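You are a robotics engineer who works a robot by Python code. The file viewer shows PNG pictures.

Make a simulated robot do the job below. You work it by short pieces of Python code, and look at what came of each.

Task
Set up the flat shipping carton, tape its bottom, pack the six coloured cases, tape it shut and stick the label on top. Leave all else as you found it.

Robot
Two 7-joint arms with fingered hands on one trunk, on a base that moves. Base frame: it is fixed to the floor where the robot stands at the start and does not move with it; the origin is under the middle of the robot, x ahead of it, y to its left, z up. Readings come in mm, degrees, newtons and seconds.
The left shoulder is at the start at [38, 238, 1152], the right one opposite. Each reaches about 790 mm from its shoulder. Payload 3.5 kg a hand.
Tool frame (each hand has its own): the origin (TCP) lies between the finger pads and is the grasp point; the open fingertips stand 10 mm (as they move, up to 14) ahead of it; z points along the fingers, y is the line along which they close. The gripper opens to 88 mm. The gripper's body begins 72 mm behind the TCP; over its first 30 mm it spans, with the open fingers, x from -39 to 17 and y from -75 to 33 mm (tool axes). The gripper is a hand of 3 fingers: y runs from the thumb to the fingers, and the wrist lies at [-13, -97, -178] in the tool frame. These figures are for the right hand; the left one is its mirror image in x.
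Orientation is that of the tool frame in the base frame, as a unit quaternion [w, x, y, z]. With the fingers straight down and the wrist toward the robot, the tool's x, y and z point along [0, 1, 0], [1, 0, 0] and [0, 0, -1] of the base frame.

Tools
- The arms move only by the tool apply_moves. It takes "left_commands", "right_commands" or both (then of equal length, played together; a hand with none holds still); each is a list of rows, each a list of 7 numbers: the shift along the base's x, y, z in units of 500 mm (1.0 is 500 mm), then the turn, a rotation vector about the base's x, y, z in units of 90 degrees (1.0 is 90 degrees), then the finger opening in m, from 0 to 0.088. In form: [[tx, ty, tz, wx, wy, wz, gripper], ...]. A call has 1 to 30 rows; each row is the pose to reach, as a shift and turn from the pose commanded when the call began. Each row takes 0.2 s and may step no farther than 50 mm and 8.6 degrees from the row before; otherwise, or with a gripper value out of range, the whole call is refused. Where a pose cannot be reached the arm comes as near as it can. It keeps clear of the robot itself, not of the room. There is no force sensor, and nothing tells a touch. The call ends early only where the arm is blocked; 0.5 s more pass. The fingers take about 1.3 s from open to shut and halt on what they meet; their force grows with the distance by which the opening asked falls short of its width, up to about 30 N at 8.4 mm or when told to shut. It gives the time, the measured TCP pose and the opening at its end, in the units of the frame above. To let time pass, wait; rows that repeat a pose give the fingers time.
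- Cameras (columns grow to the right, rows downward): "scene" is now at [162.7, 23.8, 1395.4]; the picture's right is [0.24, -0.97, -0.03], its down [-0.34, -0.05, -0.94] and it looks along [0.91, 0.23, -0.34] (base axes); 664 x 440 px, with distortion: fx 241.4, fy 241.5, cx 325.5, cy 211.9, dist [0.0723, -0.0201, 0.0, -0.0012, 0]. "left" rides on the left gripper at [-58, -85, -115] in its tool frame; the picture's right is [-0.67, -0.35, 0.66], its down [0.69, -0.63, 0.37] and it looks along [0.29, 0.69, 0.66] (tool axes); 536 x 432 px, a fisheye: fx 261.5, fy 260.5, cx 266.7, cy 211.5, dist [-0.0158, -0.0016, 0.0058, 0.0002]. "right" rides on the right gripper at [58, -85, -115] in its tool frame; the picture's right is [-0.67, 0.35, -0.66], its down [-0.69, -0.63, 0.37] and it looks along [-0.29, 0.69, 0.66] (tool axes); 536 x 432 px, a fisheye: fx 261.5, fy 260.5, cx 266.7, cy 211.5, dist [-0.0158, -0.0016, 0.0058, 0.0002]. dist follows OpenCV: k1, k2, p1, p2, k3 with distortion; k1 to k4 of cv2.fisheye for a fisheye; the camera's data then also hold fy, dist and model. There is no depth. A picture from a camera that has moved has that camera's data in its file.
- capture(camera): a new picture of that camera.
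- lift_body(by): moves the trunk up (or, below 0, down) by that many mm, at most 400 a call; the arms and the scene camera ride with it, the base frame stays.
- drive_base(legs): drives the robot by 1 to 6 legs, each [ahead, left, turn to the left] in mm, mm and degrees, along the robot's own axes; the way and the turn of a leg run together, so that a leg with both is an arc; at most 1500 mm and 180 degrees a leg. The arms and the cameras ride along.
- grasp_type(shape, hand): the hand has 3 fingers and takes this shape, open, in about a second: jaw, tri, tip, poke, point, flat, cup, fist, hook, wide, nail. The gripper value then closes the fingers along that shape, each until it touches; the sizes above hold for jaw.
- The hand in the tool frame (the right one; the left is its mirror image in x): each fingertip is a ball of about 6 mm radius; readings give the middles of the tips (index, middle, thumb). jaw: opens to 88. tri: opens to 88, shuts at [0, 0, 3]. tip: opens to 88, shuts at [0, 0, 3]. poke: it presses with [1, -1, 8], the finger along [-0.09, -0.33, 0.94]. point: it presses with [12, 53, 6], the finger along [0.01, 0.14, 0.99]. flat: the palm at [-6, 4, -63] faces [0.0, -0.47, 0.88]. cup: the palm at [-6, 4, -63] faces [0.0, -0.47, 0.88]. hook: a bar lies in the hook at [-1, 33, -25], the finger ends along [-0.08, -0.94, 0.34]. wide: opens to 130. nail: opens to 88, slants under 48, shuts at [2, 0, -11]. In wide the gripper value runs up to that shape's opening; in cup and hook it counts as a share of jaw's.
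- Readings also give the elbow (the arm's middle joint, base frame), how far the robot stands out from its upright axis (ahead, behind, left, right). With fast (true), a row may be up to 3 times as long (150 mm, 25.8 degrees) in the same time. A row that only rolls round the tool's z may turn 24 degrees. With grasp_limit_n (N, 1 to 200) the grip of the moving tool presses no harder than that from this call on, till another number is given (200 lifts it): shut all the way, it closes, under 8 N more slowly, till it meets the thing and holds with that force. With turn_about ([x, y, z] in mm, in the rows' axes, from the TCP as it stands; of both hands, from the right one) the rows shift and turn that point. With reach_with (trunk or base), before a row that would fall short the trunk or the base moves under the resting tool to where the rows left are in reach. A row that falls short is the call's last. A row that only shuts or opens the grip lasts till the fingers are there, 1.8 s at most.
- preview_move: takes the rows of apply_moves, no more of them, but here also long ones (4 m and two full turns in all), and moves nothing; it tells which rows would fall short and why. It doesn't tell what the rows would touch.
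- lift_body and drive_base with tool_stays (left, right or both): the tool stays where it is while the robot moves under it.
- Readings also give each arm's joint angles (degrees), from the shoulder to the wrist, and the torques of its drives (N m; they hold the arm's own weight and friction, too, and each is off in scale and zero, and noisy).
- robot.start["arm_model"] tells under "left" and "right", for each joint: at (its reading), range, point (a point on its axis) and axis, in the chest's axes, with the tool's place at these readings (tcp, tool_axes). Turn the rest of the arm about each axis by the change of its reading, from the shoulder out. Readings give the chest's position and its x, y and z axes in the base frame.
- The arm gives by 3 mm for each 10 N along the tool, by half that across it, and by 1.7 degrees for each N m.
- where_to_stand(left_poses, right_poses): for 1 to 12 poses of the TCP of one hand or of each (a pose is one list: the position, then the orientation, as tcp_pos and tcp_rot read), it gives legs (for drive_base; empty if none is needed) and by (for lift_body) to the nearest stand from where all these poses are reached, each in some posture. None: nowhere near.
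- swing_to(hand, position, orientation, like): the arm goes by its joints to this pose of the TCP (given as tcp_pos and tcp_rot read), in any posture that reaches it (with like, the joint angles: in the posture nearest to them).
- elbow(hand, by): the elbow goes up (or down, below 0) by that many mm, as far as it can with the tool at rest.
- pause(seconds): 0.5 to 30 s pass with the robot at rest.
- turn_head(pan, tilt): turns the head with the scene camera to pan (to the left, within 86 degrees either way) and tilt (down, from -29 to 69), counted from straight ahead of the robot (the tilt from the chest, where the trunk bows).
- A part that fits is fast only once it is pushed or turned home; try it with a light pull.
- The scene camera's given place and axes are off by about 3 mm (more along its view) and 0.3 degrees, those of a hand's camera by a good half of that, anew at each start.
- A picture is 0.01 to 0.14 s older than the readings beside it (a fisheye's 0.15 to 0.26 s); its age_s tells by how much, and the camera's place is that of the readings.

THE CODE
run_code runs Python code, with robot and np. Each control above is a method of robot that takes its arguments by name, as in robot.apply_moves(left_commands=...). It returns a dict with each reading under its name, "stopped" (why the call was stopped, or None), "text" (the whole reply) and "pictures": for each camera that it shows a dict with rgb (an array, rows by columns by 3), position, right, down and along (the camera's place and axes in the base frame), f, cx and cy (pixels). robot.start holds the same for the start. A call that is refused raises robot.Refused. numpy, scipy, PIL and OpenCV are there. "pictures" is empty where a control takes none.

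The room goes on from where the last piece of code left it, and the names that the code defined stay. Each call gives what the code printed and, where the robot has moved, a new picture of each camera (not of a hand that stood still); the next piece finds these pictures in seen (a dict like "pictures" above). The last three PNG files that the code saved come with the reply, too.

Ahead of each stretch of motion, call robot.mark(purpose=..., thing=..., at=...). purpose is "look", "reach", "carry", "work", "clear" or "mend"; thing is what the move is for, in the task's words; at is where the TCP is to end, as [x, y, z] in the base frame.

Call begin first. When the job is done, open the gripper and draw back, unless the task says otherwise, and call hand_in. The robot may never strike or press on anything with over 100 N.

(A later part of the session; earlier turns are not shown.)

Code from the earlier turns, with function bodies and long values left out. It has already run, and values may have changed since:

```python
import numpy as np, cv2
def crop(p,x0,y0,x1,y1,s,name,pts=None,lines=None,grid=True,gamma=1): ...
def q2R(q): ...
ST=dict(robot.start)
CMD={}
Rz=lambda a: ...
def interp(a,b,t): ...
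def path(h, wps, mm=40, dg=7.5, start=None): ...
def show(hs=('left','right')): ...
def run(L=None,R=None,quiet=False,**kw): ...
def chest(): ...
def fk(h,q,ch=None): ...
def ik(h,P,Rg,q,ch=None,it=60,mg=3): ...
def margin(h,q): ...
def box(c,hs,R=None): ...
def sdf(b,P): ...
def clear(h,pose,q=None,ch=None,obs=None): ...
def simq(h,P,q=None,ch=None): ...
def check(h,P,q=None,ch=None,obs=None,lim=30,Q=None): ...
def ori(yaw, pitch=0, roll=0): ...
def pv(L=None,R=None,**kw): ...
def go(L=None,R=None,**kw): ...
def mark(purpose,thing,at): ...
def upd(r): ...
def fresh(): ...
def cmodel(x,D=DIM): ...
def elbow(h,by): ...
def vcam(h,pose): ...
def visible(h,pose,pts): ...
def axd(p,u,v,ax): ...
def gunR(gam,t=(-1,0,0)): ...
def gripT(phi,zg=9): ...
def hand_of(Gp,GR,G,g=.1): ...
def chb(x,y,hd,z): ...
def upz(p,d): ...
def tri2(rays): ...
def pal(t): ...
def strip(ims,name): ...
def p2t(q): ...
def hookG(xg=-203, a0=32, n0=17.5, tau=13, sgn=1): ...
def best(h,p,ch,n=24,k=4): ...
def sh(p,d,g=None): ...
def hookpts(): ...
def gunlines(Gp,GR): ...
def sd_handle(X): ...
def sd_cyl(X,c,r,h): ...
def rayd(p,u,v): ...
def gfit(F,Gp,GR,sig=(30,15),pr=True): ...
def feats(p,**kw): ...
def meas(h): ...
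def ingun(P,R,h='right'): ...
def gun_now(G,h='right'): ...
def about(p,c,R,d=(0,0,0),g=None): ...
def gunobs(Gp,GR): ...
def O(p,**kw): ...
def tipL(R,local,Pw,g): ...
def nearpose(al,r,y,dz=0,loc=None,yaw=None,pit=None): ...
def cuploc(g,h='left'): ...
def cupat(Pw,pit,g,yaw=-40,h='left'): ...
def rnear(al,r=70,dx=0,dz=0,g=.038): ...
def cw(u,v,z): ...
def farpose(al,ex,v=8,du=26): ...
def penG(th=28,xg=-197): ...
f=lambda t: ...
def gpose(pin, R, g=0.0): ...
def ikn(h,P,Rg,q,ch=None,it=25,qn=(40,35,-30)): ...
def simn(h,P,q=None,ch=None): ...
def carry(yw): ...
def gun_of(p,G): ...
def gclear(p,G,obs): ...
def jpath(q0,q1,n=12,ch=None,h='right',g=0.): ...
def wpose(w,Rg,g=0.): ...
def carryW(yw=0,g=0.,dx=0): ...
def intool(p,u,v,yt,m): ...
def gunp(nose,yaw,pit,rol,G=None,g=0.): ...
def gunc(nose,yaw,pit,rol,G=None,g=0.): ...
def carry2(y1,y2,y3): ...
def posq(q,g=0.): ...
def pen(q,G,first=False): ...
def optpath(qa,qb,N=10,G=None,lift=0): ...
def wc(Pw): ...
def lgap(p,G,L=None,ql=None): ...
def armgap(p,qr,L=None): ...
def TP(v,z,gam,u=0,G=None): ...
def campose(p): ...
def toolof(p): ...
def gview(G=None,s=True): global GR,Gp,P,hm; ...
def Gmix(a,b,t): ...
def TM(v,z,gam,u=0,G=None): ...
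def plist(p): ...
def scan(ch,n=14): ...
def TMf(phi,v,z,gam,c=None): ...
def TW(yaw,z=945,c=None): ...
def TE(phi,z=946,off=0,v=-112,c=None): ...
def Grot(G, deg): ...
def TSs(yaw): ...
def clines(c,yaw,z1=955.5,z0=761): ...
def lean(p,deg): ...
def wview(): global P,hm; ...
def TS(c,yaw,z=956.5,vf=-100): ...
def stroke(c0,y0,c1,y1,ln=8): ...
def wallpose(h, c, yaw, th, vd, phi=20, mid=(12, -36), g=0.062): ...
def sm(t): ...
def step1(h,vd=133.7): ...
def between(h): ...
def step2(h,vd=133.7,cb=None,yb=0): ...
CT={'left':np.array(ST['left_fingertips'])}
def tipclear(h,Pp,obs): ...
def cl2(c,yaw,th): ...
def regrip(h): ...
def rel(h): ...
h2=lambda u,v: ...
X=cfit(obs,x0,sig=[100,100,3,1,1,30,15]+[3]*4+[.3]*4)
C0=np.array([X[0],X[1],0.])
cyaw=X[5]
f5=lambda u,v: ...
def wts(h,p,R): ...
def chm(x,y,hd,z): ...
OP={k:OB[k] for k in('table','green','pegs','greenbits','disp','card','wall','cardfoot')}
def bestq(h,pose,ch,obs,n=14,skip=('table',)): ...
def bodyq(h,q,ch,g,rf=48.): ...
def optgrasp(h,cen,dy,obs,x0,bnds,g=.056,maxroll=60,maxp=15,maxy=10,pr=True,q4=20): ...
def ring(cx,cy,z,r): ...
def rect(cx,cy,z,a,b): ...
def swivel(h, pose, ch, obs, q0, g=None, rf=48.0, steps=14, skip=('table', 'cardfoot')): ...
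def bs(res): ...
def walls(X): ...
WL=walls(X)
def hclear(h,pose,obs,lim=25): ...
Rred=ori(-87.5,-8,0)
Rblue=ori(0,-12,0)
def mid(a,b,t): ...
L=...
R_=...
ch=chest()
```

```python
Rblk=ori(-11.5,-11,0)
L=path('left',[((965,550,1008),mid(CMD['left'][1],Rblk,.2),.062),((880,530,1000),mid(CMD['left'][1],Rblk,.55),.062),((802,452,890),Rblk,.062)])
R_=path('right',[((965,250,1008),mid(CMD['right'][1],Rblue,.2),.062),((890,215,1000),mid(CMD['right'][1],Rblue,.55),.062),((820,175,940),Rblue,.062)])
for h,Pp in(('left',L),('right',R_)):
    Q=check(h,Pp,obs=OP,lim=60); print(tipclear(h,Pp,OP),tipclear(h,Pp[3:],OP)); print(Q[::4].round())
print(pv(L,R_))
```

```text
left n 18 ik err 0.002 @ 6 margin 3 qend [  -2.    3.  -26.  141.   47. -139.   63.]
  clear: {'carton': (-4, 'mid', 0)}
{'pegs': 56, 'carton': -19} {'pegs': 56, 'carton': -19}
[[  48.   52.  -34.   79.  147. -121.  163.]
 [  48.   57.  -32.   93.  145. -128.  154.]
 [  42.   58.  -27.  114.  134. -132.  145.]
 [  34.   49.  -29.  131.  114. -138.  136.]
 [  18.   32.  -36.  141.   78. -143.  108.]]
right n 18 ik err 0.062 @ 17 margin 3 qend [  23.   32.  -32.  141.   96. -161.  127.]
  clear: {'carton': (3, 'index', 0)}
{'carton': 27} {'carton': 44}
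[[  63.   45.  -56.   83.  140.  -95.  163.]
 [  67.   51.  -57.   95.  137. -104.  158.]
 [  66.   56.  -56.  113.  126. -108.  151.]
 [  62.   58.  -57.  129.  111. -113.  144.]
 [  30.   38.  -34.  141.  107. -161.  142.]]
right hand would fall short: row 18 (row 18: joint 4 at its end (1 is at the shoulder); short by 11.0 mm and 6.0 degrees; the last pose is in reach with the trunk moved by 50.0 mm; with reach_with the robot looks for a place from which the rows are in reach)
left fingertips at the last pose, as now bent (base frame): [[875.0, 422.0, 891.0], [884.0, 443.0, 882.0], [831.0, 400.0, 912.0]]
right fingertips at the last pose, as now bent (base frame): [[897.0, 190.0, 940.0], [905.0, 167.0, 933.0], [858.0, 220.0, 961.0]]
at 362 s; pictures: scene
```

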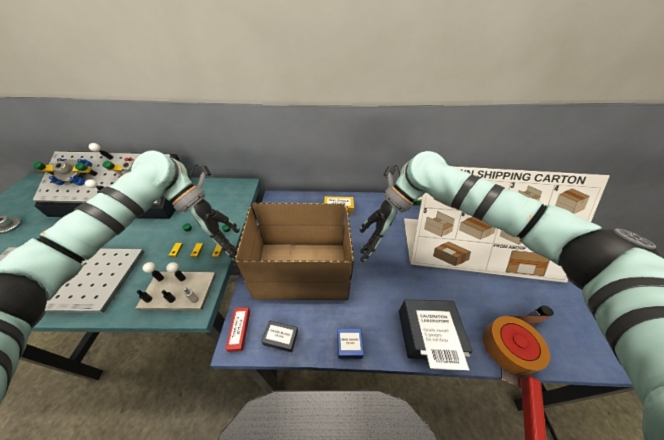

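```python
Rb2=ori(-11.5,-18,0)
L1=path('left',[((965,552,1008),mid(CMD['left'][1],Rb2,.2),.062),((885,520,1015),mid(CMD['left'][1],Rb2,.72),.062)])
R1=path('right',[((968,248,1005),mid(CMD['right'][1],Rblue,.2),.062),((930,210,975),mid(CMD['right'][1],Rblue,.6),.062),((885,195,890),Rblue,.062)])
for h,Pp in(('left',L1),('right',R1)):
    Q=check(h,Pp,obs=OP,lim=60); print(tipclear(h,Pp,OP),tipclear(h,Pp[3:],OP)); print(Q[::4].round())
    if h=='left': Q1=Q
L2=path('left',[((842,462,950),Rb2,.08),((826,446,840),Rblk,.072),((822,445,780),Rblk,.072,25)],start=[L1[-1][0],L1[-1][1],.088])
Q=check('left',L2,q=Q1[-1],obs=OP,lim=60); print(Q.round())
print(pv(L1+L2))
```

```text
left n 13 ik err 0.002 @ 10 margin 9 qend [  46.   54.  -28.  121.  132. -142.  135.]
  clear: {'carton': (-3, 'mid', 0)}
{'pegs': 55, 'carton': 12} {'pegs': 55, 'carton': 12}
[[  48.   52.  -34.   78.  147. -121.  163.]
 [  50.   57.  -33.   89.  147. -130.  153.]
 [  48.   56.  -30.  105.  140. -136.  144.]
 [  46.   54.  -28.  121.  132. -142.  135.]]
right n 18 ik err 0.002 @ 6 margin 9 qend [  47.   50.  -62.  129.   72. -110.  116.]
  clear: {'carton': (4, 'index', 0)}
{'carton': 23} {'carton': 23}
[[  63.   45.  -56.   83.  140.  -95.  163.]
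 [  67.   50.  -57.   92.  136. -104.  156.]
 [  66.   52.  -56.  102.  124. -109.  145.]
 [  60.   52.  -57.  115.  106. -111.  134.]
 [  50.   51.  -60.  126.   79. -111.  120.]]
left n 11 ik err 0.001 @ 7 margin 7 qend [   6.   28.  -43.  123.   36. -101.   72.]
  clear: {'table': (2, 'mid', 10), 'carton': (3, 'mid', 2)}
[[  44.   51.  -28.  125.  128. -144.  133.]
 [  42.   47.  -29.  129.  123. -146.  131.]
 [  39.   44.  -31.  132.  118. -148.  128.]
 [  36.   40.  -32.  135.  112. -151.  125.]
 [  33.   35.  -34.  137.  105. -154.  120.]
 [  19.   23.  -29.  136.   85. -154.  102.]
 [  11.   20.  -31.  134.   61. -136.   82.]
 [   8.   24.  -37.  131.   47. -119.   76.]
 [   7.   26.  -39.  129.   43. -112.   74.]
 [   7.   27.  -41.  126.   39. -106.   73.]
 [   6.   28.  -43.  123.   36. -101.   72.]]
every row is in reach
left fingertips at the last pose, as now bent (base frame): [[895.0, 415.0, 781.0], [904.0, 436.0, 772.0], [851.0, 393.0, 802.0]]
at 362 s; pictures: scene
```

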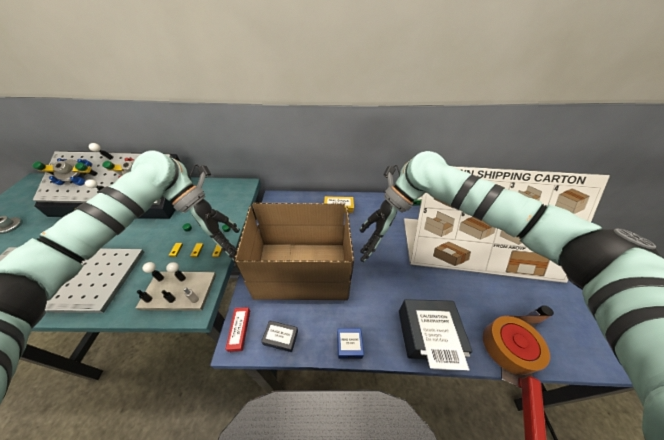

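```python
L1=path('left',[((968,562,1012),mid(CMD['left'][1],Rb2,.2),.062),((880,522,1022),mid(CMD['left'][1],Rb2,.75),.062)])
print(tipclear('left',L1,OP),tipclear('left',L1[2:],OP))
mark('reach','black case',(822,445,780))
r=go(L1,R1)
for h in('left','right'):
    r=upd(robot.grasp_type(shape='jaw',hand=h)); CMD[h][2]=.088
show(); print(ST['left_fingertips'])
```

```text
{'pegs': 50, 'carton': 19} {'pegs': 50, 'carton': 19}
left pos [ 879.4  522.3 1021.9] err [-0.6  0.3 -0.1] [-0.1 -0.  -0.1] w 44.2 q [  47.6   57.3  -29.5  124.8  130.9 -137.1  131.8] elbow [ 750.9  786.2 1116.5]
right pos [885.5 195.9 889.5] err [ 0.5  0.9 -0.5] [-0.1  0.1  0. ] w 41.4 q [  47.7   51.   -62.3  129.6   71.5 -109.8  116.5] elbow [ 762.3  -98.4 1082.4]
base [514.7, 337.0, -0.1] chest [512.6, 330.6, 1210.2] t 366.8
left pos [ 879.5  522.4 1021.9] err [-0.5  0.4 -0.1] [-0.1 -0.  -0.1] w 84.5 q [  47.6   57.3  -29.4  124.8  130.9 -137.1  131.7] elbow [ 750.9  786.2 1116.5]
right pos [885.5 195.9 889.6] err [ 0.5  0.9 -0.4] [-0.1  0.1  0. ] w 84.6 q [  47.7   51.   -62.3  129.7   71.5 -109.8  116.6] elbow [ 762.3  -98.4 1082.4]
base [514.7, 337.0, -0.1] chest [512.6, 330.7, 1210.2] t 368.6
[[-4.7, 49.2, 1.4], [8.9, 49.4, 3.1], [0.7, -49.7, 0.4]]
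at 369 s; pictures: scene, right, left
```

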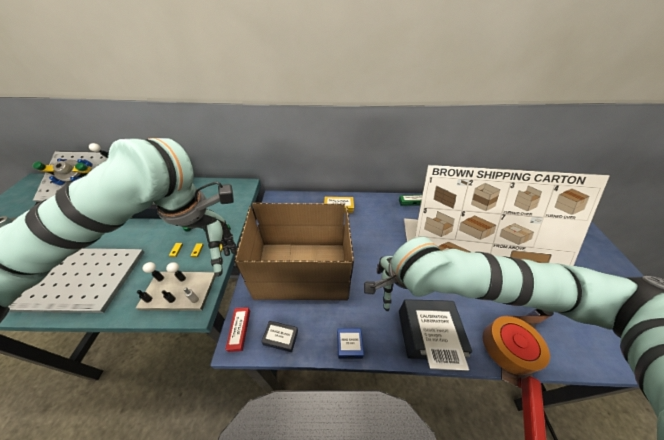

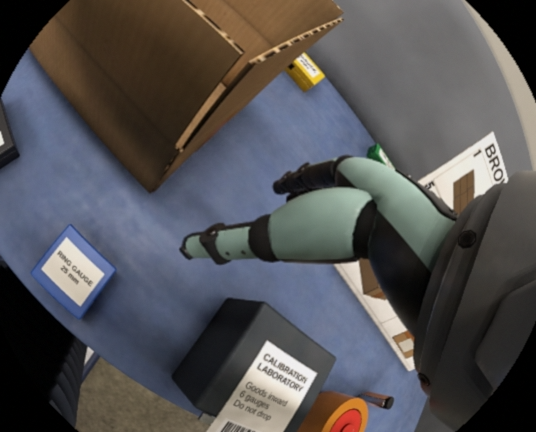

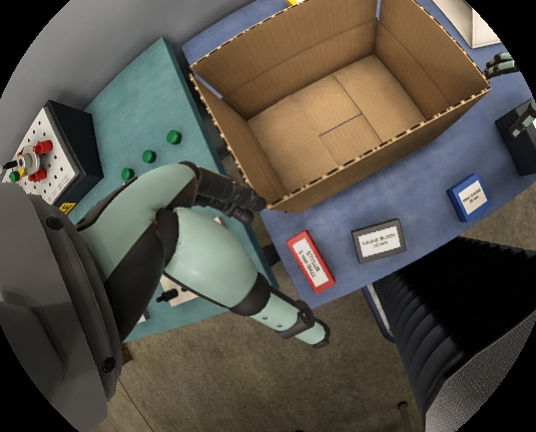

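```python
P=fresh()
CASE={'red':[(841.5,551),2.5,(96,36),782],'black':[(822,445),-11.5,(50,74),787],'blue':[(805,276),0,(55,55),791],'yellow':[(1274,286),0,(55,110),792],'green':[(1302,-8),0,(30,100),788],'orange':[(1290,-125),0,(38,110),788]}
def caselines(c,yaw,sz,top,bot=760.5):
    cs=[np.r_[c,0]+Rz(yaw).apply([a*sz[0]/2,b*sz[1]/2,0]) for a,b in((1,1),(1,-1),(-1,-1),(-1,1),(1,1))]
    return [[p+[0,0,top] for p in cs],[p+[0,0,bot] for p in cs]]
Lc=sum([caselines(*v) for v in CASE.values()],[])
crop(P['left'],275,160,500,310,6,'a.png',lines=Lc)
crop(P['right'],0,200,140,330,7,'b.png',lines=Lc)
crop(P['right'],270,30,410,180,7,'c.png',lines=Lc)
```

```text
at 369 s; pictures: a.png, b.png, c.png
```

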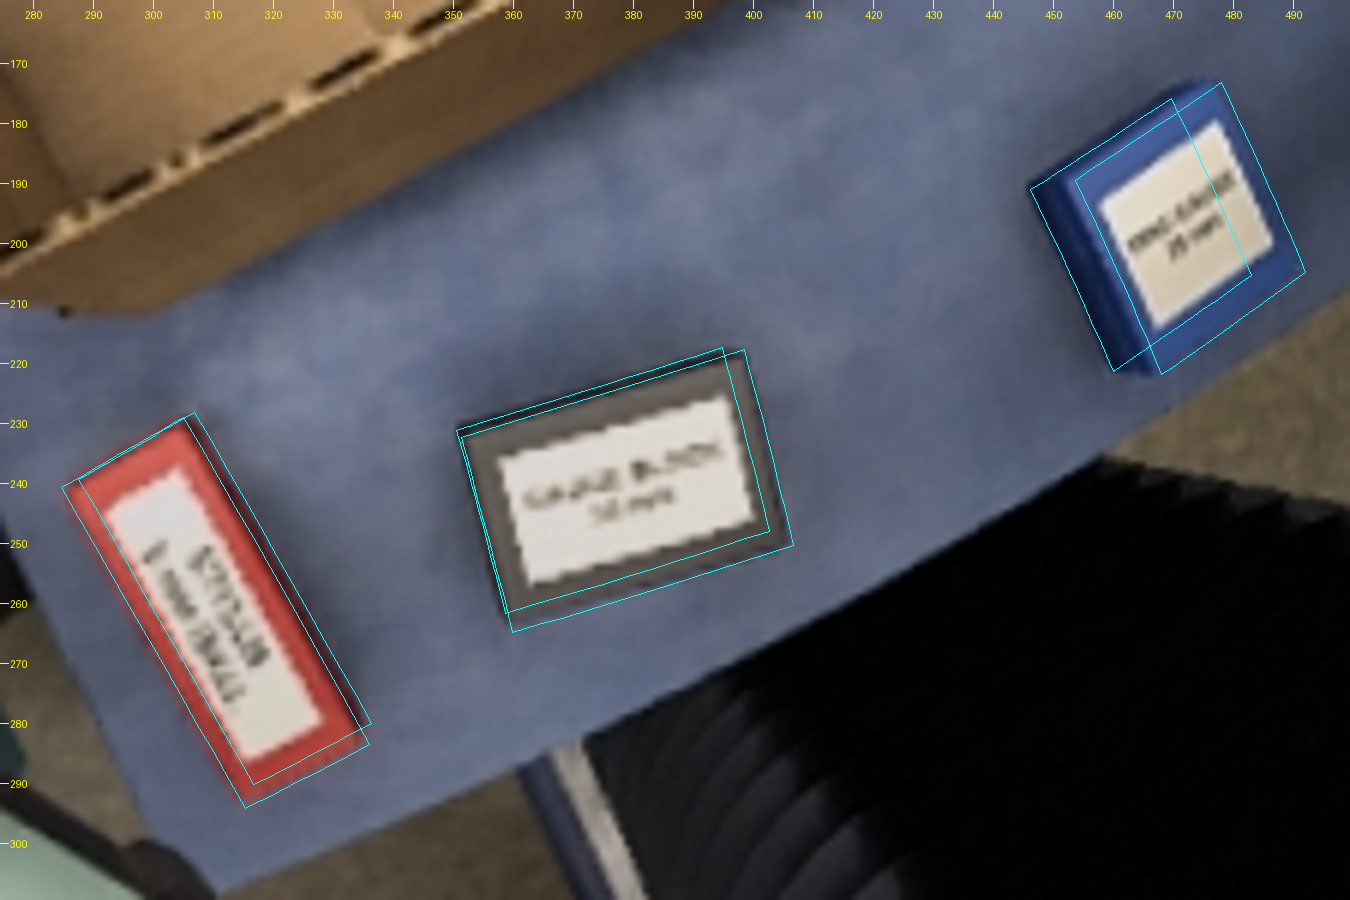

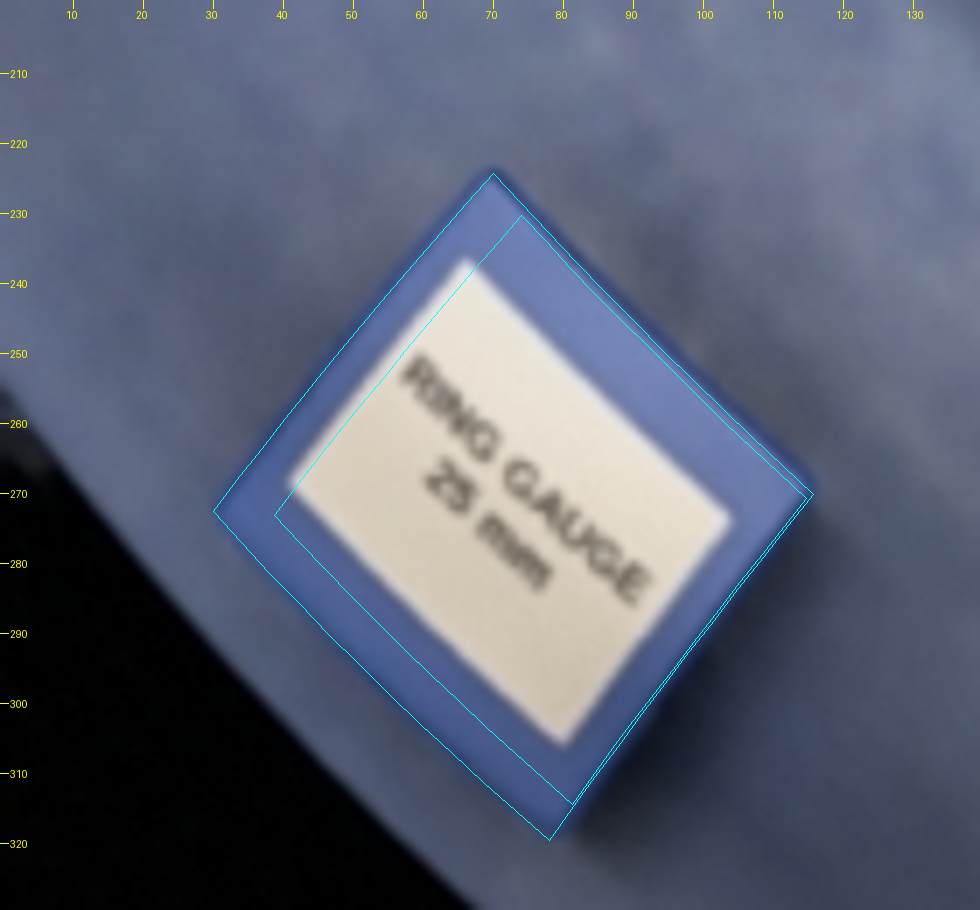

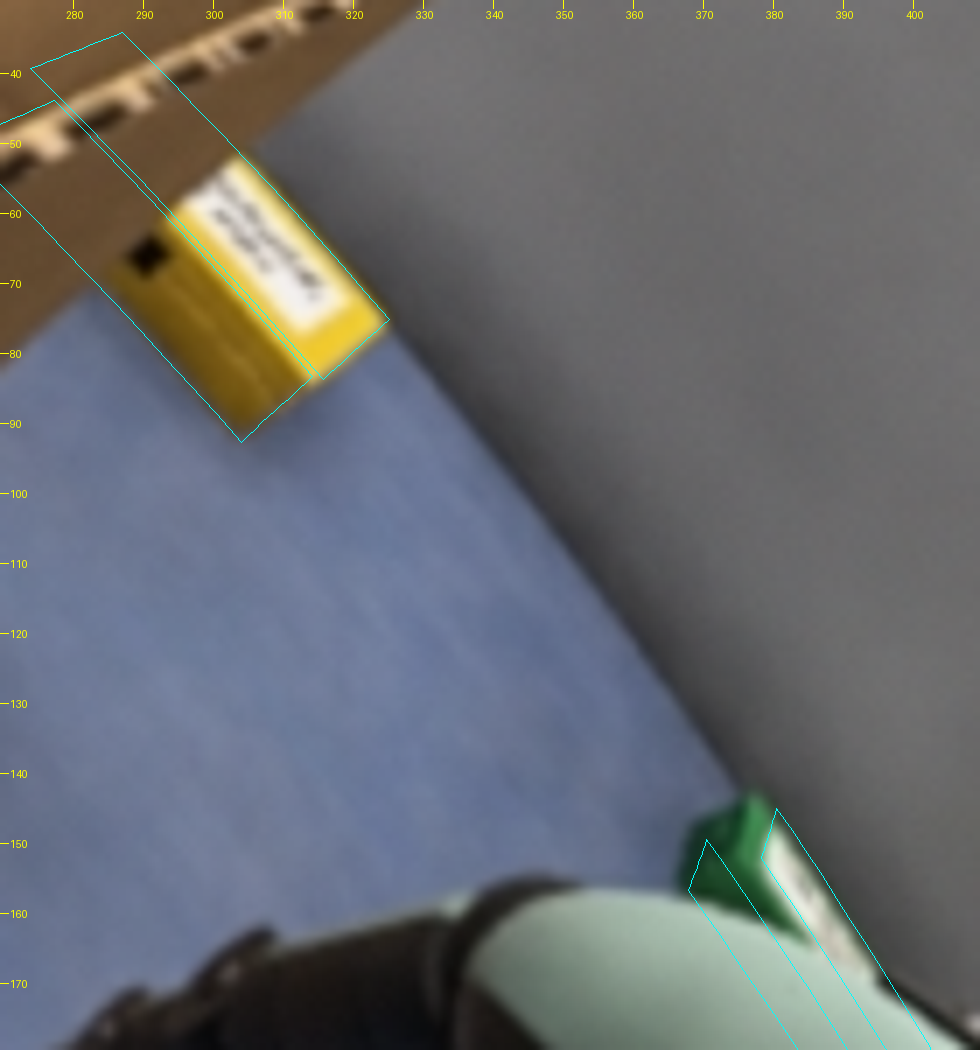

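```python
L2=path('left',[((832,468,960),Rb2,.078),((823,446,840),Rblk,.068),((821.5,444.5,781),Rblk,.068,22)])
check('left',L2,obs=OP,lim=40)
r=go(L2); print(ST['left_fingertips'])
r=run([sh(CMD['left'],0,0.0)],grasp_limit_n=15); print(ST['left_fingertips'])
```

```text
left n 12 ik err 0.001 @ 6 margin 4 qend [  10.   31.  -47.  123.   37. -100.   77.]
  clear: {'table': (3, 'mid', 11), 'carton': (15, 'mid', 1)}
left pos [821.6 443.1 781.2] err [ 0.1 -1.4  0.2] [-0.1  0.1 -0.1] w 70.4 q [  15.2   35.3  -52.9  123.6   39.4 -100.    84.1] elbow [630.  721.  958.6]
base [514.7, 337.0, -0.1] chest [511.8, 330.7, 1210.3] t 371.6
[[-5.2, 40.5, 3.7], [9.2, 40.2, 3.3], [-0.3, -41.5, 3.7]]
left pos [821.5 443.  781. ] err [ 0.  -1.5  0. ] [-0.1  0.1 -0.1] w 51.6 q [  15.1   35.3  -52.9  123.6   39.3 -100.    84.2] elbow [630.  721.  958.6]
base [514.7, 337.0, -0.1] chest [511.8, 330.7, 1210.3] t 373.1
[[-5.4, 26.8, 4.3], [9.5, 28.6, 4.2], [0.3, -35.2, 3.0]]
at 373 s; pictures: scene, left
```

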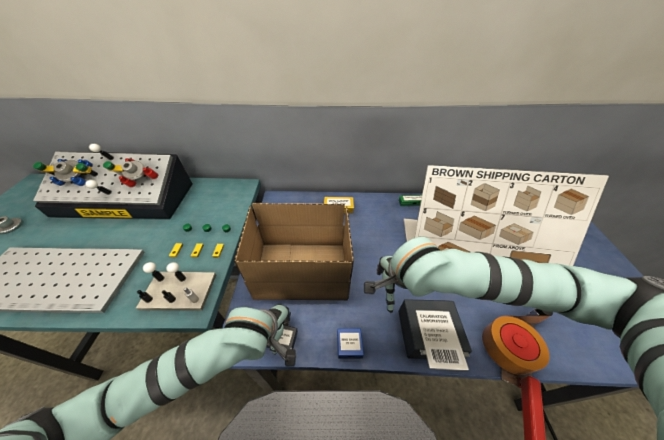

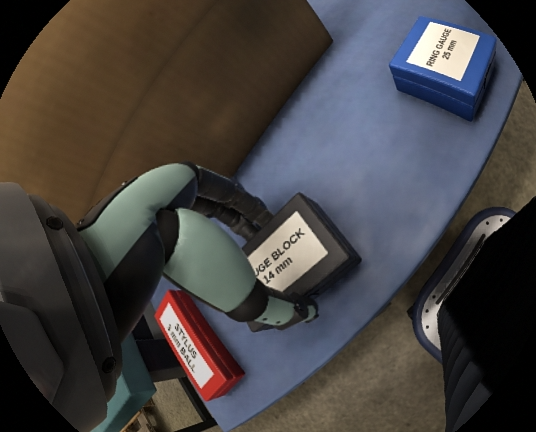

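```python
def corners(c,yaw,sz,top,bot=760.5): return np.array([p for l in caselines(c,yaw,sz,top,bot) for p in l[:4]])
def inhand(h,name,fix=True):
    p,R=np.array(ST[h+'_tcp_pos']),q2R(ST[h+'_tcp_rot']); K=R.inv().apply(corners(*CASE[name])-p)
    if fix:
        f=np.array(ST[h+'_fingertips']); yc=((f[0,1]+f[1,1])/2+f[2,1])/2; zc=f[:,2].mean()
        n=R.inv().apply(Rz(CASE[name][1]).apply([1,0,0] if CASE[name][2][0]<=CASE[name][2][1] else [0,1,0])); n*=np.sign(n[1])
        K+=n*((np.array([0,yc,zc])-K.mean(0))@n)
    return K
def placepose(K,R,u,v,zf,g=0.):
    W=R.apply(K); c=cw(u,v,0); return [np.array([c[0]-W[:,0].mean(),c[1]-W[:,1].mean(),zf-W[:,2].min()]),R,g]
def loadclear(Pp,K,obs):
    E=np.vstack([np.linspace(K[i],K[j],6) for i in range(8) for j in range(i)]); Z=np.vstack([p[0]+p[1].apply(E) for p in Pp])
    return {n:round(float(sdf(b,Z).min())) for n,b in obs.items() if sdf(b,Z).min()<40}
def dense(h,Pp,start=None):
    a=start or CMD[h]; out=[]
    for b in Pp: out+=[interp(a,b,t) for t in(.34,.67,1)]; a=b
    return out
def acheck(h,Pp,obs,q=None,ch=None,g=None,lim=40,rf=46.):
    ch=ch or chest(); Q,E=simq(h,Pp,q,ch); b_={}
    for i,(p,x) in enumerate(zip(Pp,Q)):
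        _,_,B,r,tag=bodyq(h,x,ch,p[2] if g is None else max(g,p[2]),rf)
        for n,b in obs.items():
            d=sdf(b,B)-r; j=d.argmin()
            if n not in b_ or d[j]<b_[n][0]: b_[n]=(d[j],tag[j],i)
    print(h,'n',len(Pp),'err',E.max().round(3),'margin',round(min(margin(h,x) for x in Q)),'qend',Q[-1].round(),'elb',fk(h,Q[-1],ch)[2][3].round(),{n:(round(v[0]),v[1],v[2]) for n,v in b_.items() if v[0]<lim})
    return Q
OW={**{k:v for k,v in OP.items() if k!='carton'},**WL}
K=inhand('left','black'); print(K.mean(0))
Rp=ori(cyaw,-25,0); pl=placepose(K,Rp,-31,58,767.5); print(pl[0],wc(pl[0]))
L=path('left',[((824,444,830),Rblk,0),((838,450,930),ori(-7,-19),0),((862,454,995),ori(-4,-23),0),((925,459,1005),Rp,0),((pl[0][0]+5,pl[0][1],975),Rp,0),((pl[0][0]+3,pl[0][1],830),Rp,0),(pl[0],Rp,0,15)])
Q=acheck('left',L,OW,g=.052); print(loadclear(L,K,WL))
print([fk('left',q)[2][3].round() for q in Q[::3]])
```

```text
[ 2.1 -2.9  8. ]
[982.9 459.1 792.4] [-25.   55.9 792.4]
left n 18 err 0.001 margin 4 qend [  31.   12.  -22.   84.   53. -113.   65.] elb [719. 605. 956.] {'table': (9, 'mid', 17), 'Nw': (28, 'thumb', 17), 'Nf': (-15, 'fore', 17), 'Lw': (36, 'palm', 17), 'Lf': (-1, 'fore', 17)}
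{'Nw': 31, 'Nf': 21, 'Lw': 30, 'Lf': 30}
[array([634., 721., 960.]), array([677., 694., 962.]), array([ 783.,  719., 1070.]), array([ 795.,  672., 1049.]), array([744., 579., 971.]), array([723., 602., 959.])]
at 373 s; pictures: none, as the robot has not moved
```

```python
def elbsim(h,q,pose,by,ch=None):
    ch=ch or chest(); z0=fk(h,q,ch)[2][3][2]; qq=np.array(q,float)
    for i in range(200):
        p,R,pts,axs=fk(h,qq,ch); 
        if (pts[3][2]-z0-by)*np.sign(by)>=0: break
        J=np.vstack([np.cross(axs,p-pts).T/300,axs.T]); n=np.linalg.svd(J)[2][-1]
        n*=np.sign((fk(h,qq+n*.5,ch)[2][3][2]-pts[3][2])*by); qq,e=ik(h,pose[0],pose[1],qq+n*2,ch)
    return qq
pl=placepose(K,Rp,-32,56,767.5)
La=path('left',[((824,444,830),Rblk,0),((838,450,930),ori(-7,-19),0),((862,454,995),ori(-4,-23),0),((925,456,1005),Rp,0),((pl[0][0]+3,pl[0][1],985),Rp,0)])
Qa=acheck('left',La,OW,g=.052)
Lb=path('left',[((pl[0][0]+2,pl[0][1],830),Rp,0),(pl[0],Rp,0,15)],start=La[-1])
for by in(80,120,160):
    q=elbsim('left',Qa[-1],La[-1],by); print(q.round(),fk('left',q)[2][3].round()); Qb=acheck('left',Lb,OW,q=q,g=.056)
```

```text
left n 11 err 0.001 margin 5 qend [  50.   24.  -24.  100.  109. -159.  114.] elb [ 798.  643. 1038.] {'table': (29, 'mid', 0), 'Nw': (30, 'mid', 2), 'Nf': (15, 'mid', 5)}
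[  62.   42.  -46.  101.  104. -123.  102.] [ 818.  703. 1120.]
left n 7 err 0.001 margin 44 qend [ 43.  30. -49.  85.  69. -98.  79.] elb [ 766.  672. 1015.] {'table': (8, 'mid', 6), 'Nw': (25, 'thumb', 6), 'Nf': (-2, 'fore', 6), 'Lw': (38, 'palm', 6), 'Lf': (5, 'fore', 6)}
[  70.   48.  -58.  101.  105. -110.   99.] [ 825.  716. 1162.]
left n 7 err 0.001 margin 44 qend [ 51.  35. -61.  85.  74. -89.  82.] elb [ 789.  687. 1051.] {'table': (8, 'mid', 6), 'Nw': (25, 'thumb', 6), 'Nf': (7, 'fore', 6), 'Lw': (38, 'palm', 6), 'Lf': (12, 'fore', 6)}
[  77.   51.  -69.  102.  105. -100.   96.] [ 829.  719. 1200.]
left n 7 err 0.001 margin 44 qend [ 58.  39. -73.  86.  78. -81.  85.] elb [ 808.  691. 1084.] {'table': (8, 'mid', 6), 'Nw': (25, 'thumb', 6), 'Nf': (9, 'wrist', 6), 'Lw': (38, 'palm', 6), 'Lf': (18, 'fore', 6)}
at 373 s; pictures: none, as the robot has not moved
```

```python
for by in(130,170):
    q=elbsim('left',ST['left_joint angles'],CMD['left'],by); print(q.round(),fk('left',q)[2][3].round()); Qb=acheck('left',La+Lb,OW,q=q,g=.056); print(Qb[::4].round())
```

```text
[ 57.  47. -98. 124.  43. -85. 122.] [ 787.  731. 1091.]
left n 18 err 0.001 margin 8 qend [ 66.  40. -85.  86.  81. -72.  87.] elb [ 825.  687. 1117.] {'table': (8, 'mid', 17), 'Nw': (25, 'thumb', 17), 'Nf': (9, 'wrist', 17), 'Lw': (38, 'palm', 17), 'Lf': (19, 'wrist', 17)}
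[[ 60.  49. -97. 128.  47. -87. 123.]
 [ 78.  57. -88. 136.  82. -92. 122.]
 [ 89.  59. -82. 117. 108. -91. 105.]
 [ 77.  49. -83.  98.  95. -83.  92.]
 [ 67.  41. -85.  87.  82. -73.  87.]]
[  70.   44. -112.  124.   42.  -80.  133.] [ 822.  703. 1130.]
left n 18 err 0.001 margin 8 qend [  78.   39. -103.   86.   85.  -59.   89.] elb [ 847.  668. 1163.] {'table': (8, 'mid', 17), 'Nw': (25, 'thumb', 17), 'Nf': (9, 'wrist', 17), 'Lw': (38, 'palm', 17), 'Lf': (19, 'wrist', 17)}
[[  73.   46. -111.  127.   45.  -81.  133.]
 [  93.   56. -104.  136.   78.  -78.  124.]
 [ 103.   59.  -99.  117.  107.  -76.  100.]
 [  90.   48. -100.   98.   98.  -68.   90.]
 [  79.   40. -102.   87.   86.  -60.   89.]]
at 373 s; pictures: none, as the robot has not moved
```

```python
mark('carry','black case',pl[0])
elbow('left',135)
r=go(La); print(ST['left_fingertips'])
P=fresh()
pose=[np.array(ST['left_tcp_pos']),q2R(ST['left_tcp_rot'])]
W=pose[0]+pose[1].apply(K)
crop(P['left'],180,120,440,380,4,'a.png',lines=[W[[0,1,2,3,0]],W[[4,5,6,7,4]]]+cmodel(X)[1])
```

```text
left pos [821.8 442.8 780.7] err [ 0.3 -1.7 -0.3] [-0.  0.  0.] w 43.7 q [ 58.2  46.3 -99.4 124.3  42.8 -85.6 123.4] elbow [ 792.9  727.8 1090.6]
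base [514.7, 337.0, -0.1] chest [511.5, 332.0, 1211.2] t 374.6
left pos [984.9 458.2 986.8] err [0.1 1.  1.8] [ 0.2  0.5 -0.2] w 43.4 q [ 87.5  53.7 -82.4 102.9 107.  -88.6  94.1] elbow [ 830.   717.2 1247.2]
base [514.7, 337.0, -0.1] chest [514.8, 330.7, 1210.6] t 377.1
[[-5.0, 24.5, 3.5], [9.3, 25.3, 2.9], [0.3, -33.2, 2.6]]
at 377 s; pictures: scene, left, a.png
```

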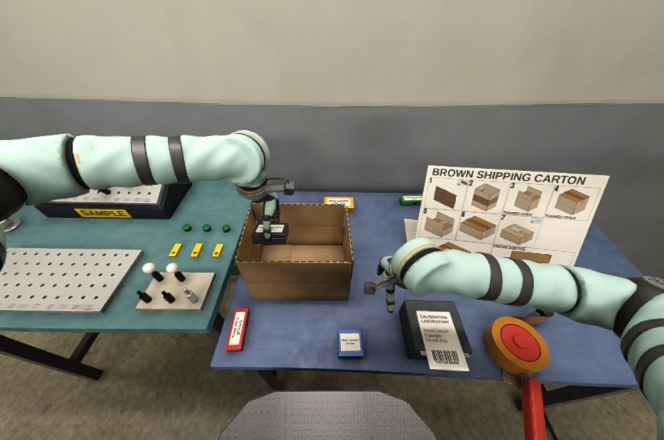

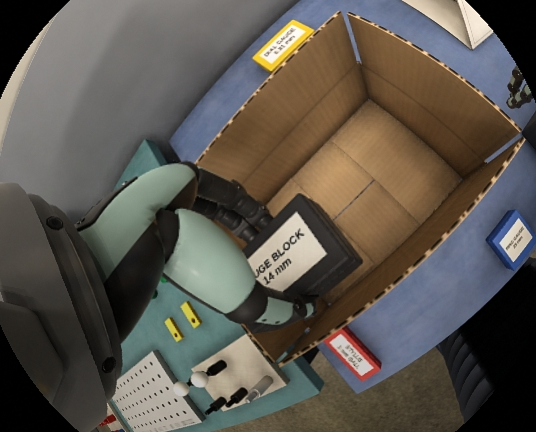

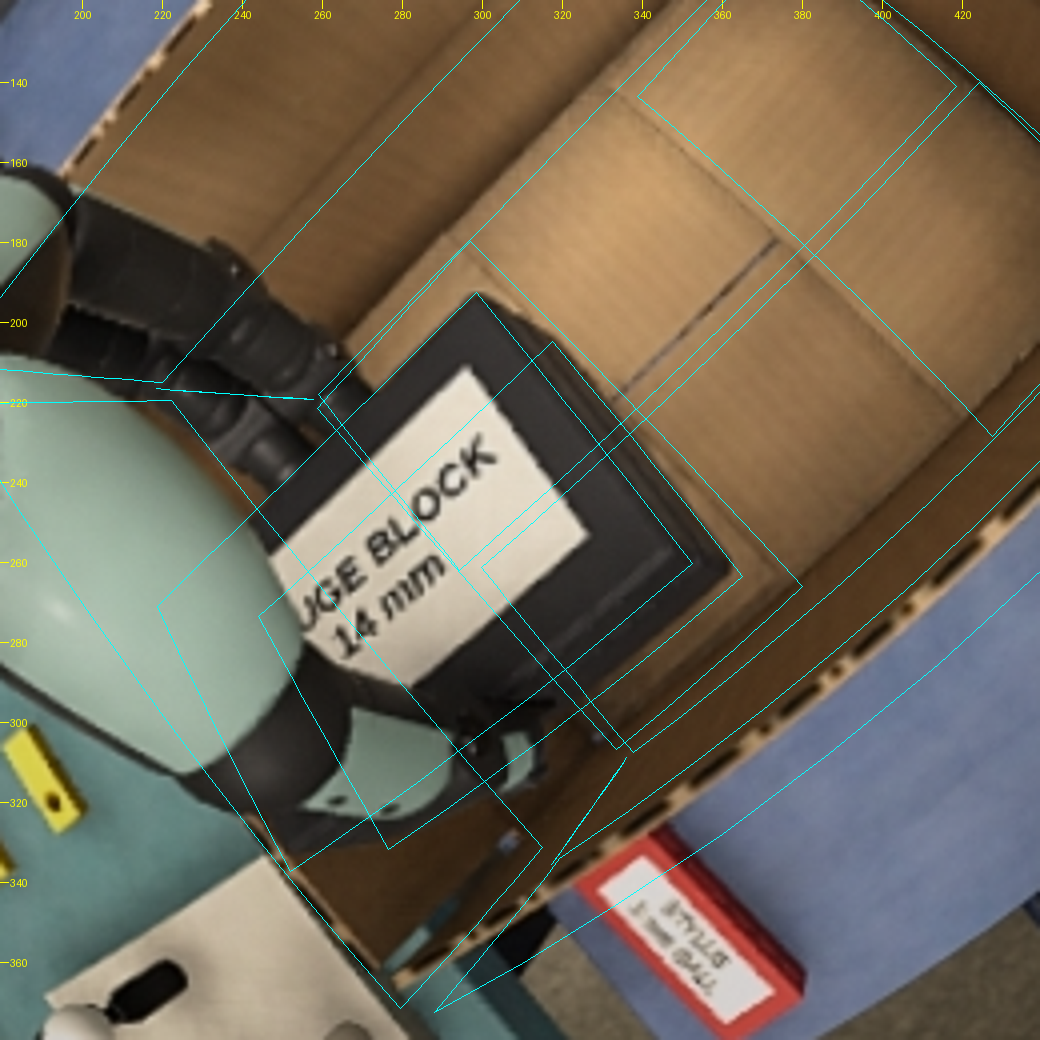

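```python
crop(P['left'],150,0,536,400,3,'a.png',lines=cmodel(X)[1]+sum([caselines(*CASE[k]) for k in('red','blue','yellow')],[]))
crop(P['scene'],200,180,400,380,5,'b.png',lines=cmodel(X)[1])
print(P['left']['position'],pose[0]+pose[1].apply([-58,-85,-115]),P['left'].get('age_s'))
```

```text
[ 957.3  401.1 1126.6] [ 956.4  400.3 1127. ] 0.218
at 377 s; pictures: a.png, b.png
```

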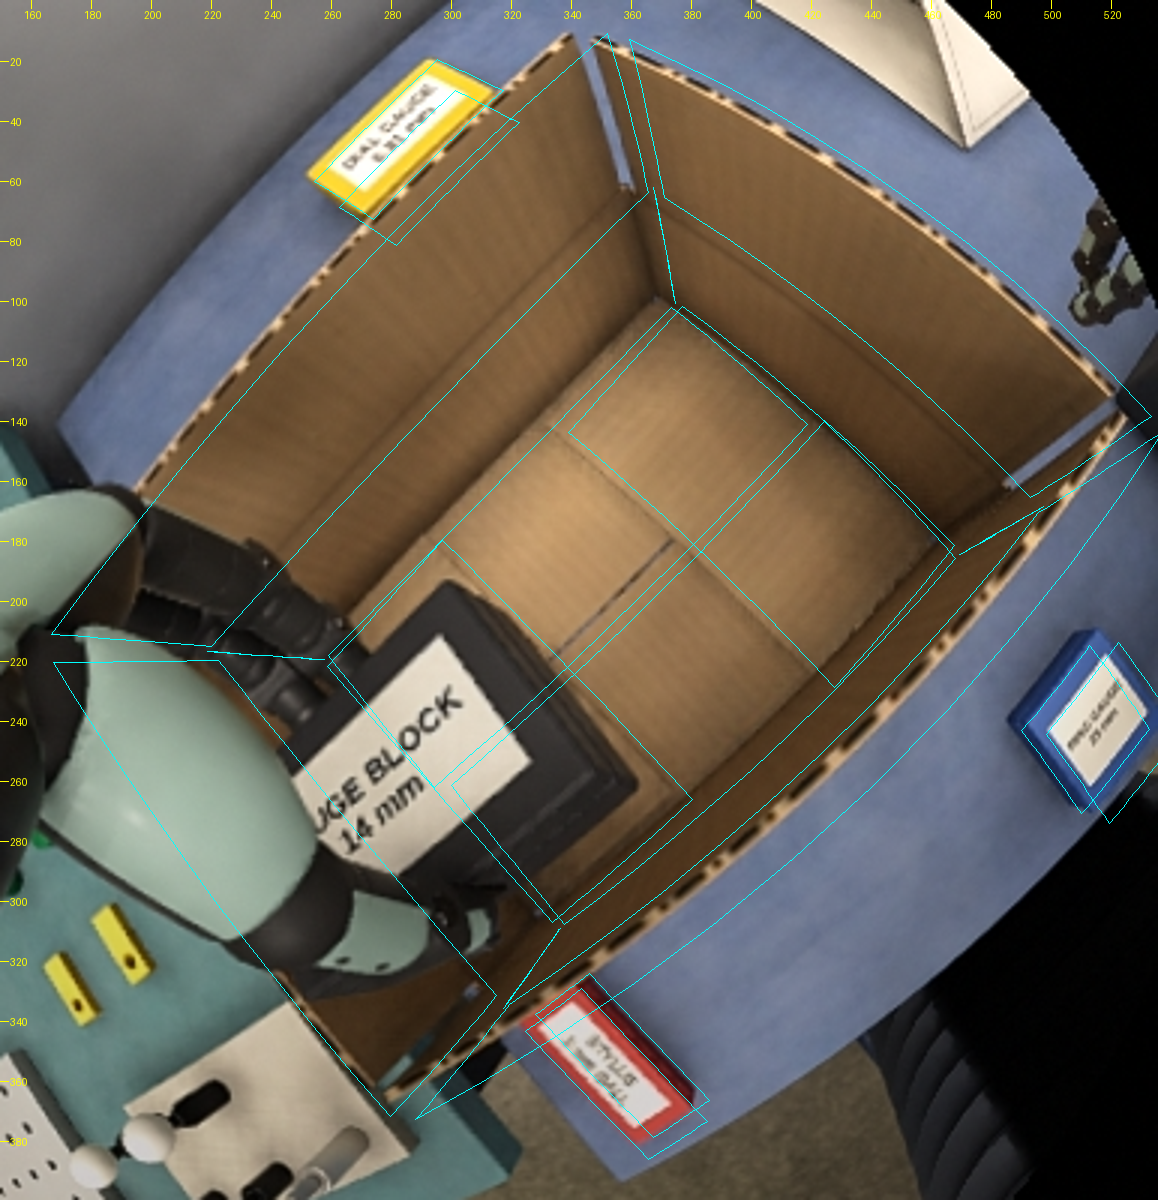

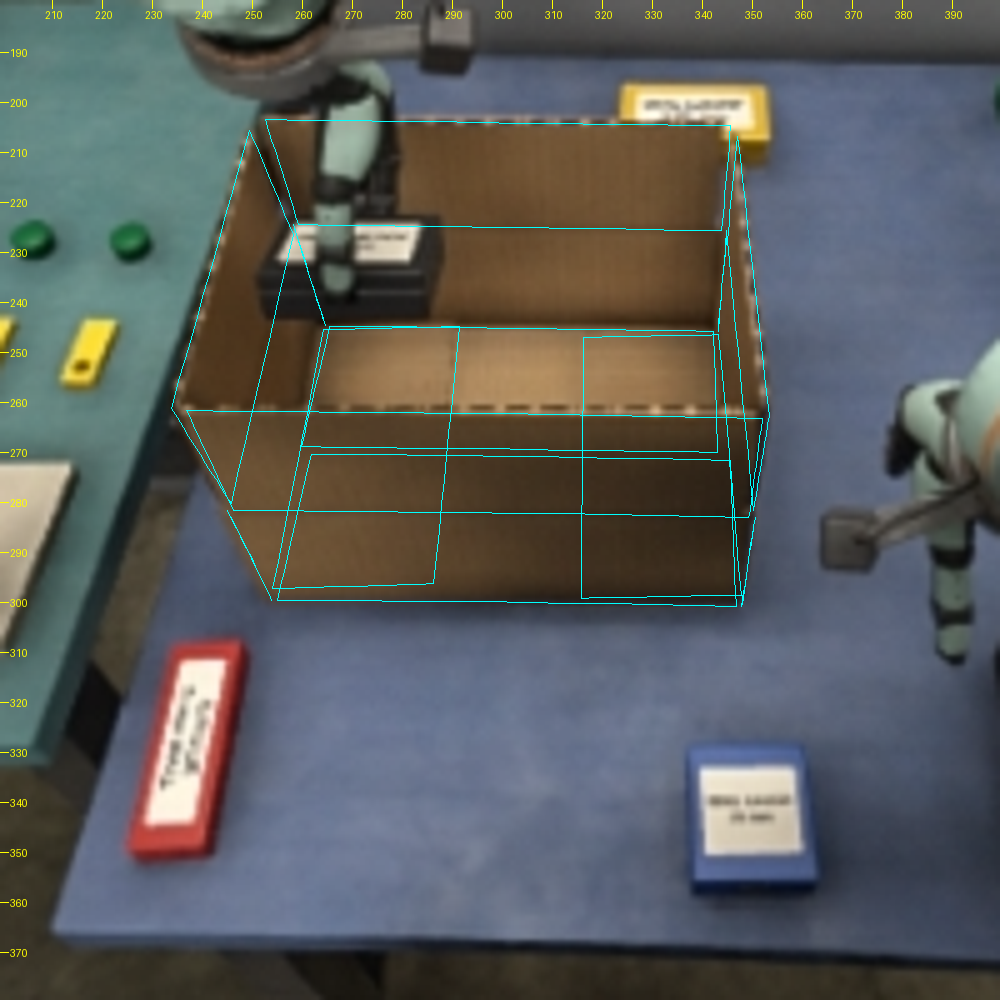

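```python
Qb=acheck('left',Lb,OW,g=.056)
r=go(Lb)
r=run([sh(CMD['left'],[0,0,-1],.056)]); print(ST['left_fingertips'])
```

```text
left n 7 err 0.001 margin 43 qend [ 67.  40. -87.  86.  81. -71.  88.] elb [ 830.  687. 1121.] {'table': (8, 'mid', 6), 'Nw': (25, 'thumb', 6), 'Nf': (9, 'wrist', 6), 'Lw': (38, 'palm', 6), 'Lf': (19, 'wrist', 6)}
left pos [981.1 457.  792.6] err [-0.7 -0.2  0.2] [ 0.3  0.1 -0.3] w 43.5 q [ 67.5  40.5 -86.9  87.   80.8 -71.7  88.1] elbow [ 827.   687.5 1119.6]
base [514.7, 337.0, -0.1] chest [514.6, 331.0, 1209.9] t 378.9
left pos [982.  457.  792.2] err [ 0.2 -0.2  0.8] [ 0.2 -0.  -0.3] w 48.8 q [ 67.4  40.4 -87.   86.8  80.6 -71.5  88.1] elbow [ 828.8  690.4 1122.2]
base [514.7, 337.0, -0.1] chest [514.2, 330.9, 1209.9] t 379.6
[[-5.4, 26.4, 3.0], [8.4, 25.9, 3.2], [0.0, -35.9, 2.2]]
at 380 s; pictures: scene, left
```

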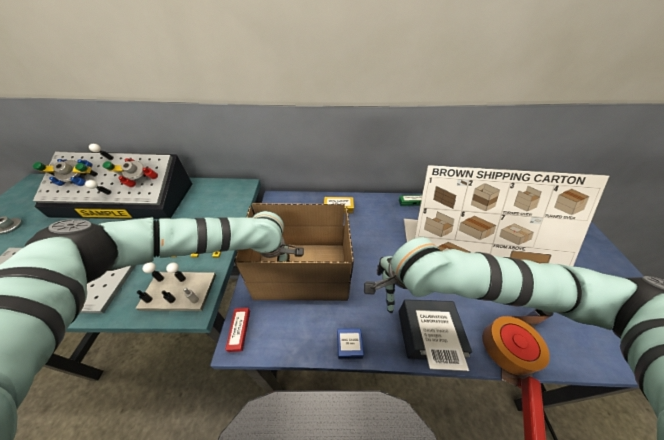

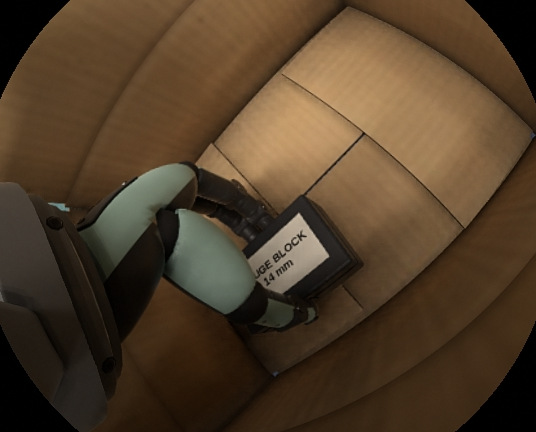

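```python
p0=CMD['left'][0].copy()
gr=np.array([841.5,551-2.5,777.5])
L=path('left',[(p0+[0,0,2],Rp,.062),(p0+[2,0,50],Rp,.062),(p0+[4,0,185],Rp,.058),((935,490,1000),ori(-25,-18),.056),((865,540,975),ori(-62,-12),.056),((843,549,880),ori(-84,-8),.056),((841.5,548.5,815),Rred,.056),(gr,Rred,.056,20)])
Q=acheck('left',L,OW,lim=50); print(Q[::4].round())
gb=np.array([805+3,276,781.5])
R_=path('right',[((835,245,880),Rblue,.078),((808,276,830),Rblue,.076),(gb,Rblue,.076,20)])
Q=acheck('right',R_,OW,lim=50); print(Q[::2].round())
print(pv(L,R_))
```

```text
left n 23 err 0.0 margin 11 qend [ 42.  67. -76. 111.  92. -43. -31.] elb [ 707.  818. 1117.] {'table': (3, 'mid', 22), 'green': (26, 'thumb', 21), 'pegs': (16, 'wrist', 22), 'Nw': (23, 'thumb', 0), 'Nf': (10, 'wrist', 0), 'Fw': (46, 'palm', 0), 'Ff': (43, 'palm', 3), 'Lw': (39, 'palm', 0), 'Lf': (19, 'wrist', 0)}
[[ 67.  41. -87.  86.  81. -71.  88.]
 [ 79.  49. -84.  99.  95. -82.  92.]
 [ 83.  60. -79. 112. 101. -85.  84.]
 [ 74.  74. -73. 127.  96. -73.  54.]
 [ 59.  83. -70. 132.  97. -56.   8.]
 [ 45.  72. -75. 117.  94. -46. -28.]]
right n 7 err 0.0 margin 11 qend [  41.   32.  -81.  119.   51. -111.  129.] elb [ 750.  -23. 1001.] {'table': (2, 'mid', 6), 'Nw': (27, 'index', 2), 'Nf': (19, 'index', 1), 'Rw': (29, 'index', 2), 'Rf': (19, 'index', 1)}
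[[  48.   46.  -66.  131.   72. -116.  125.]
 [  46.   37.  -73.  130.   67. -123.  134.]
 [  43.   33.  -78.  124.   58. -118.  133.]
 [  41.   32.  -81.  119.   51. -111.  129.]]
every row is in reach
left fingertips at the last pose, as now bent (base frame): [[838.0, 522.0, 771.0], [852.0, 521.0, 771.0], [840.0, 585.0, 781.0]]
right fingertips at the last pose, as now bent (base frame): [[853.0, 281.0, 769.0], [855.0, 267.0, 768.0], [757.0, 276.0, 791.0]]
at 380 s; pictures: scene
```

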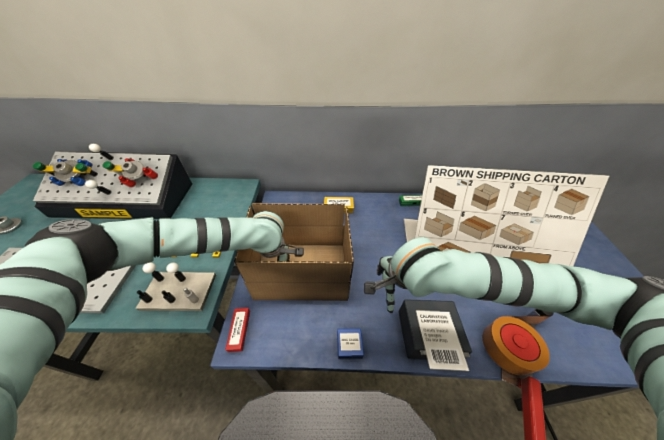

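```python
mark('reach','red case and blue case',gr)
r=go(L,R_)
P=fresh()
Lc=sum([caselines(*v) for v in CASE.values()],[])
crop(P['left'],180,120,440,380,4,'a.png',lines=Lc); crop(P['right'],100,120,360,380,4,'b.png',lines=Lc)
print(ST['left_fingertips'],ST['right_fingertips'])
```

```text
left pos [840.7 549.3 778.5] err [-0.8  0.8  1. ] [-0.2  0.3  0.2] w 56.1 q [ 41.6  67.5 -75.5 111.7  91.  -44.  -30.1] elbow [ 706.3  818.9 1119.1]
right pos [807.6 276.  780.6] err [-0.4  0.  -0.9] [-0.1  0.1  0. ] w 75.8 q [  40.6   32.5  -80.5  119.8   50.4 -111.   129. ] elbow [ 744.8  -23.9 1001.2]
base [514.7, 337.0, -0.1] chest [512.7, 331.6, 1210.7] t 384.8
[[-4.7, 33.9, 2.3], [10.3, 34.1, 2.9], [0.5, -34.8, 2.7]] [[5.1, 43.9, 2.4], [-9.2, 43.8, 2.6], [0.3, -44.2, 4.0]]
at 385 s; pictures: scene, right, left, a.png, b.png
```

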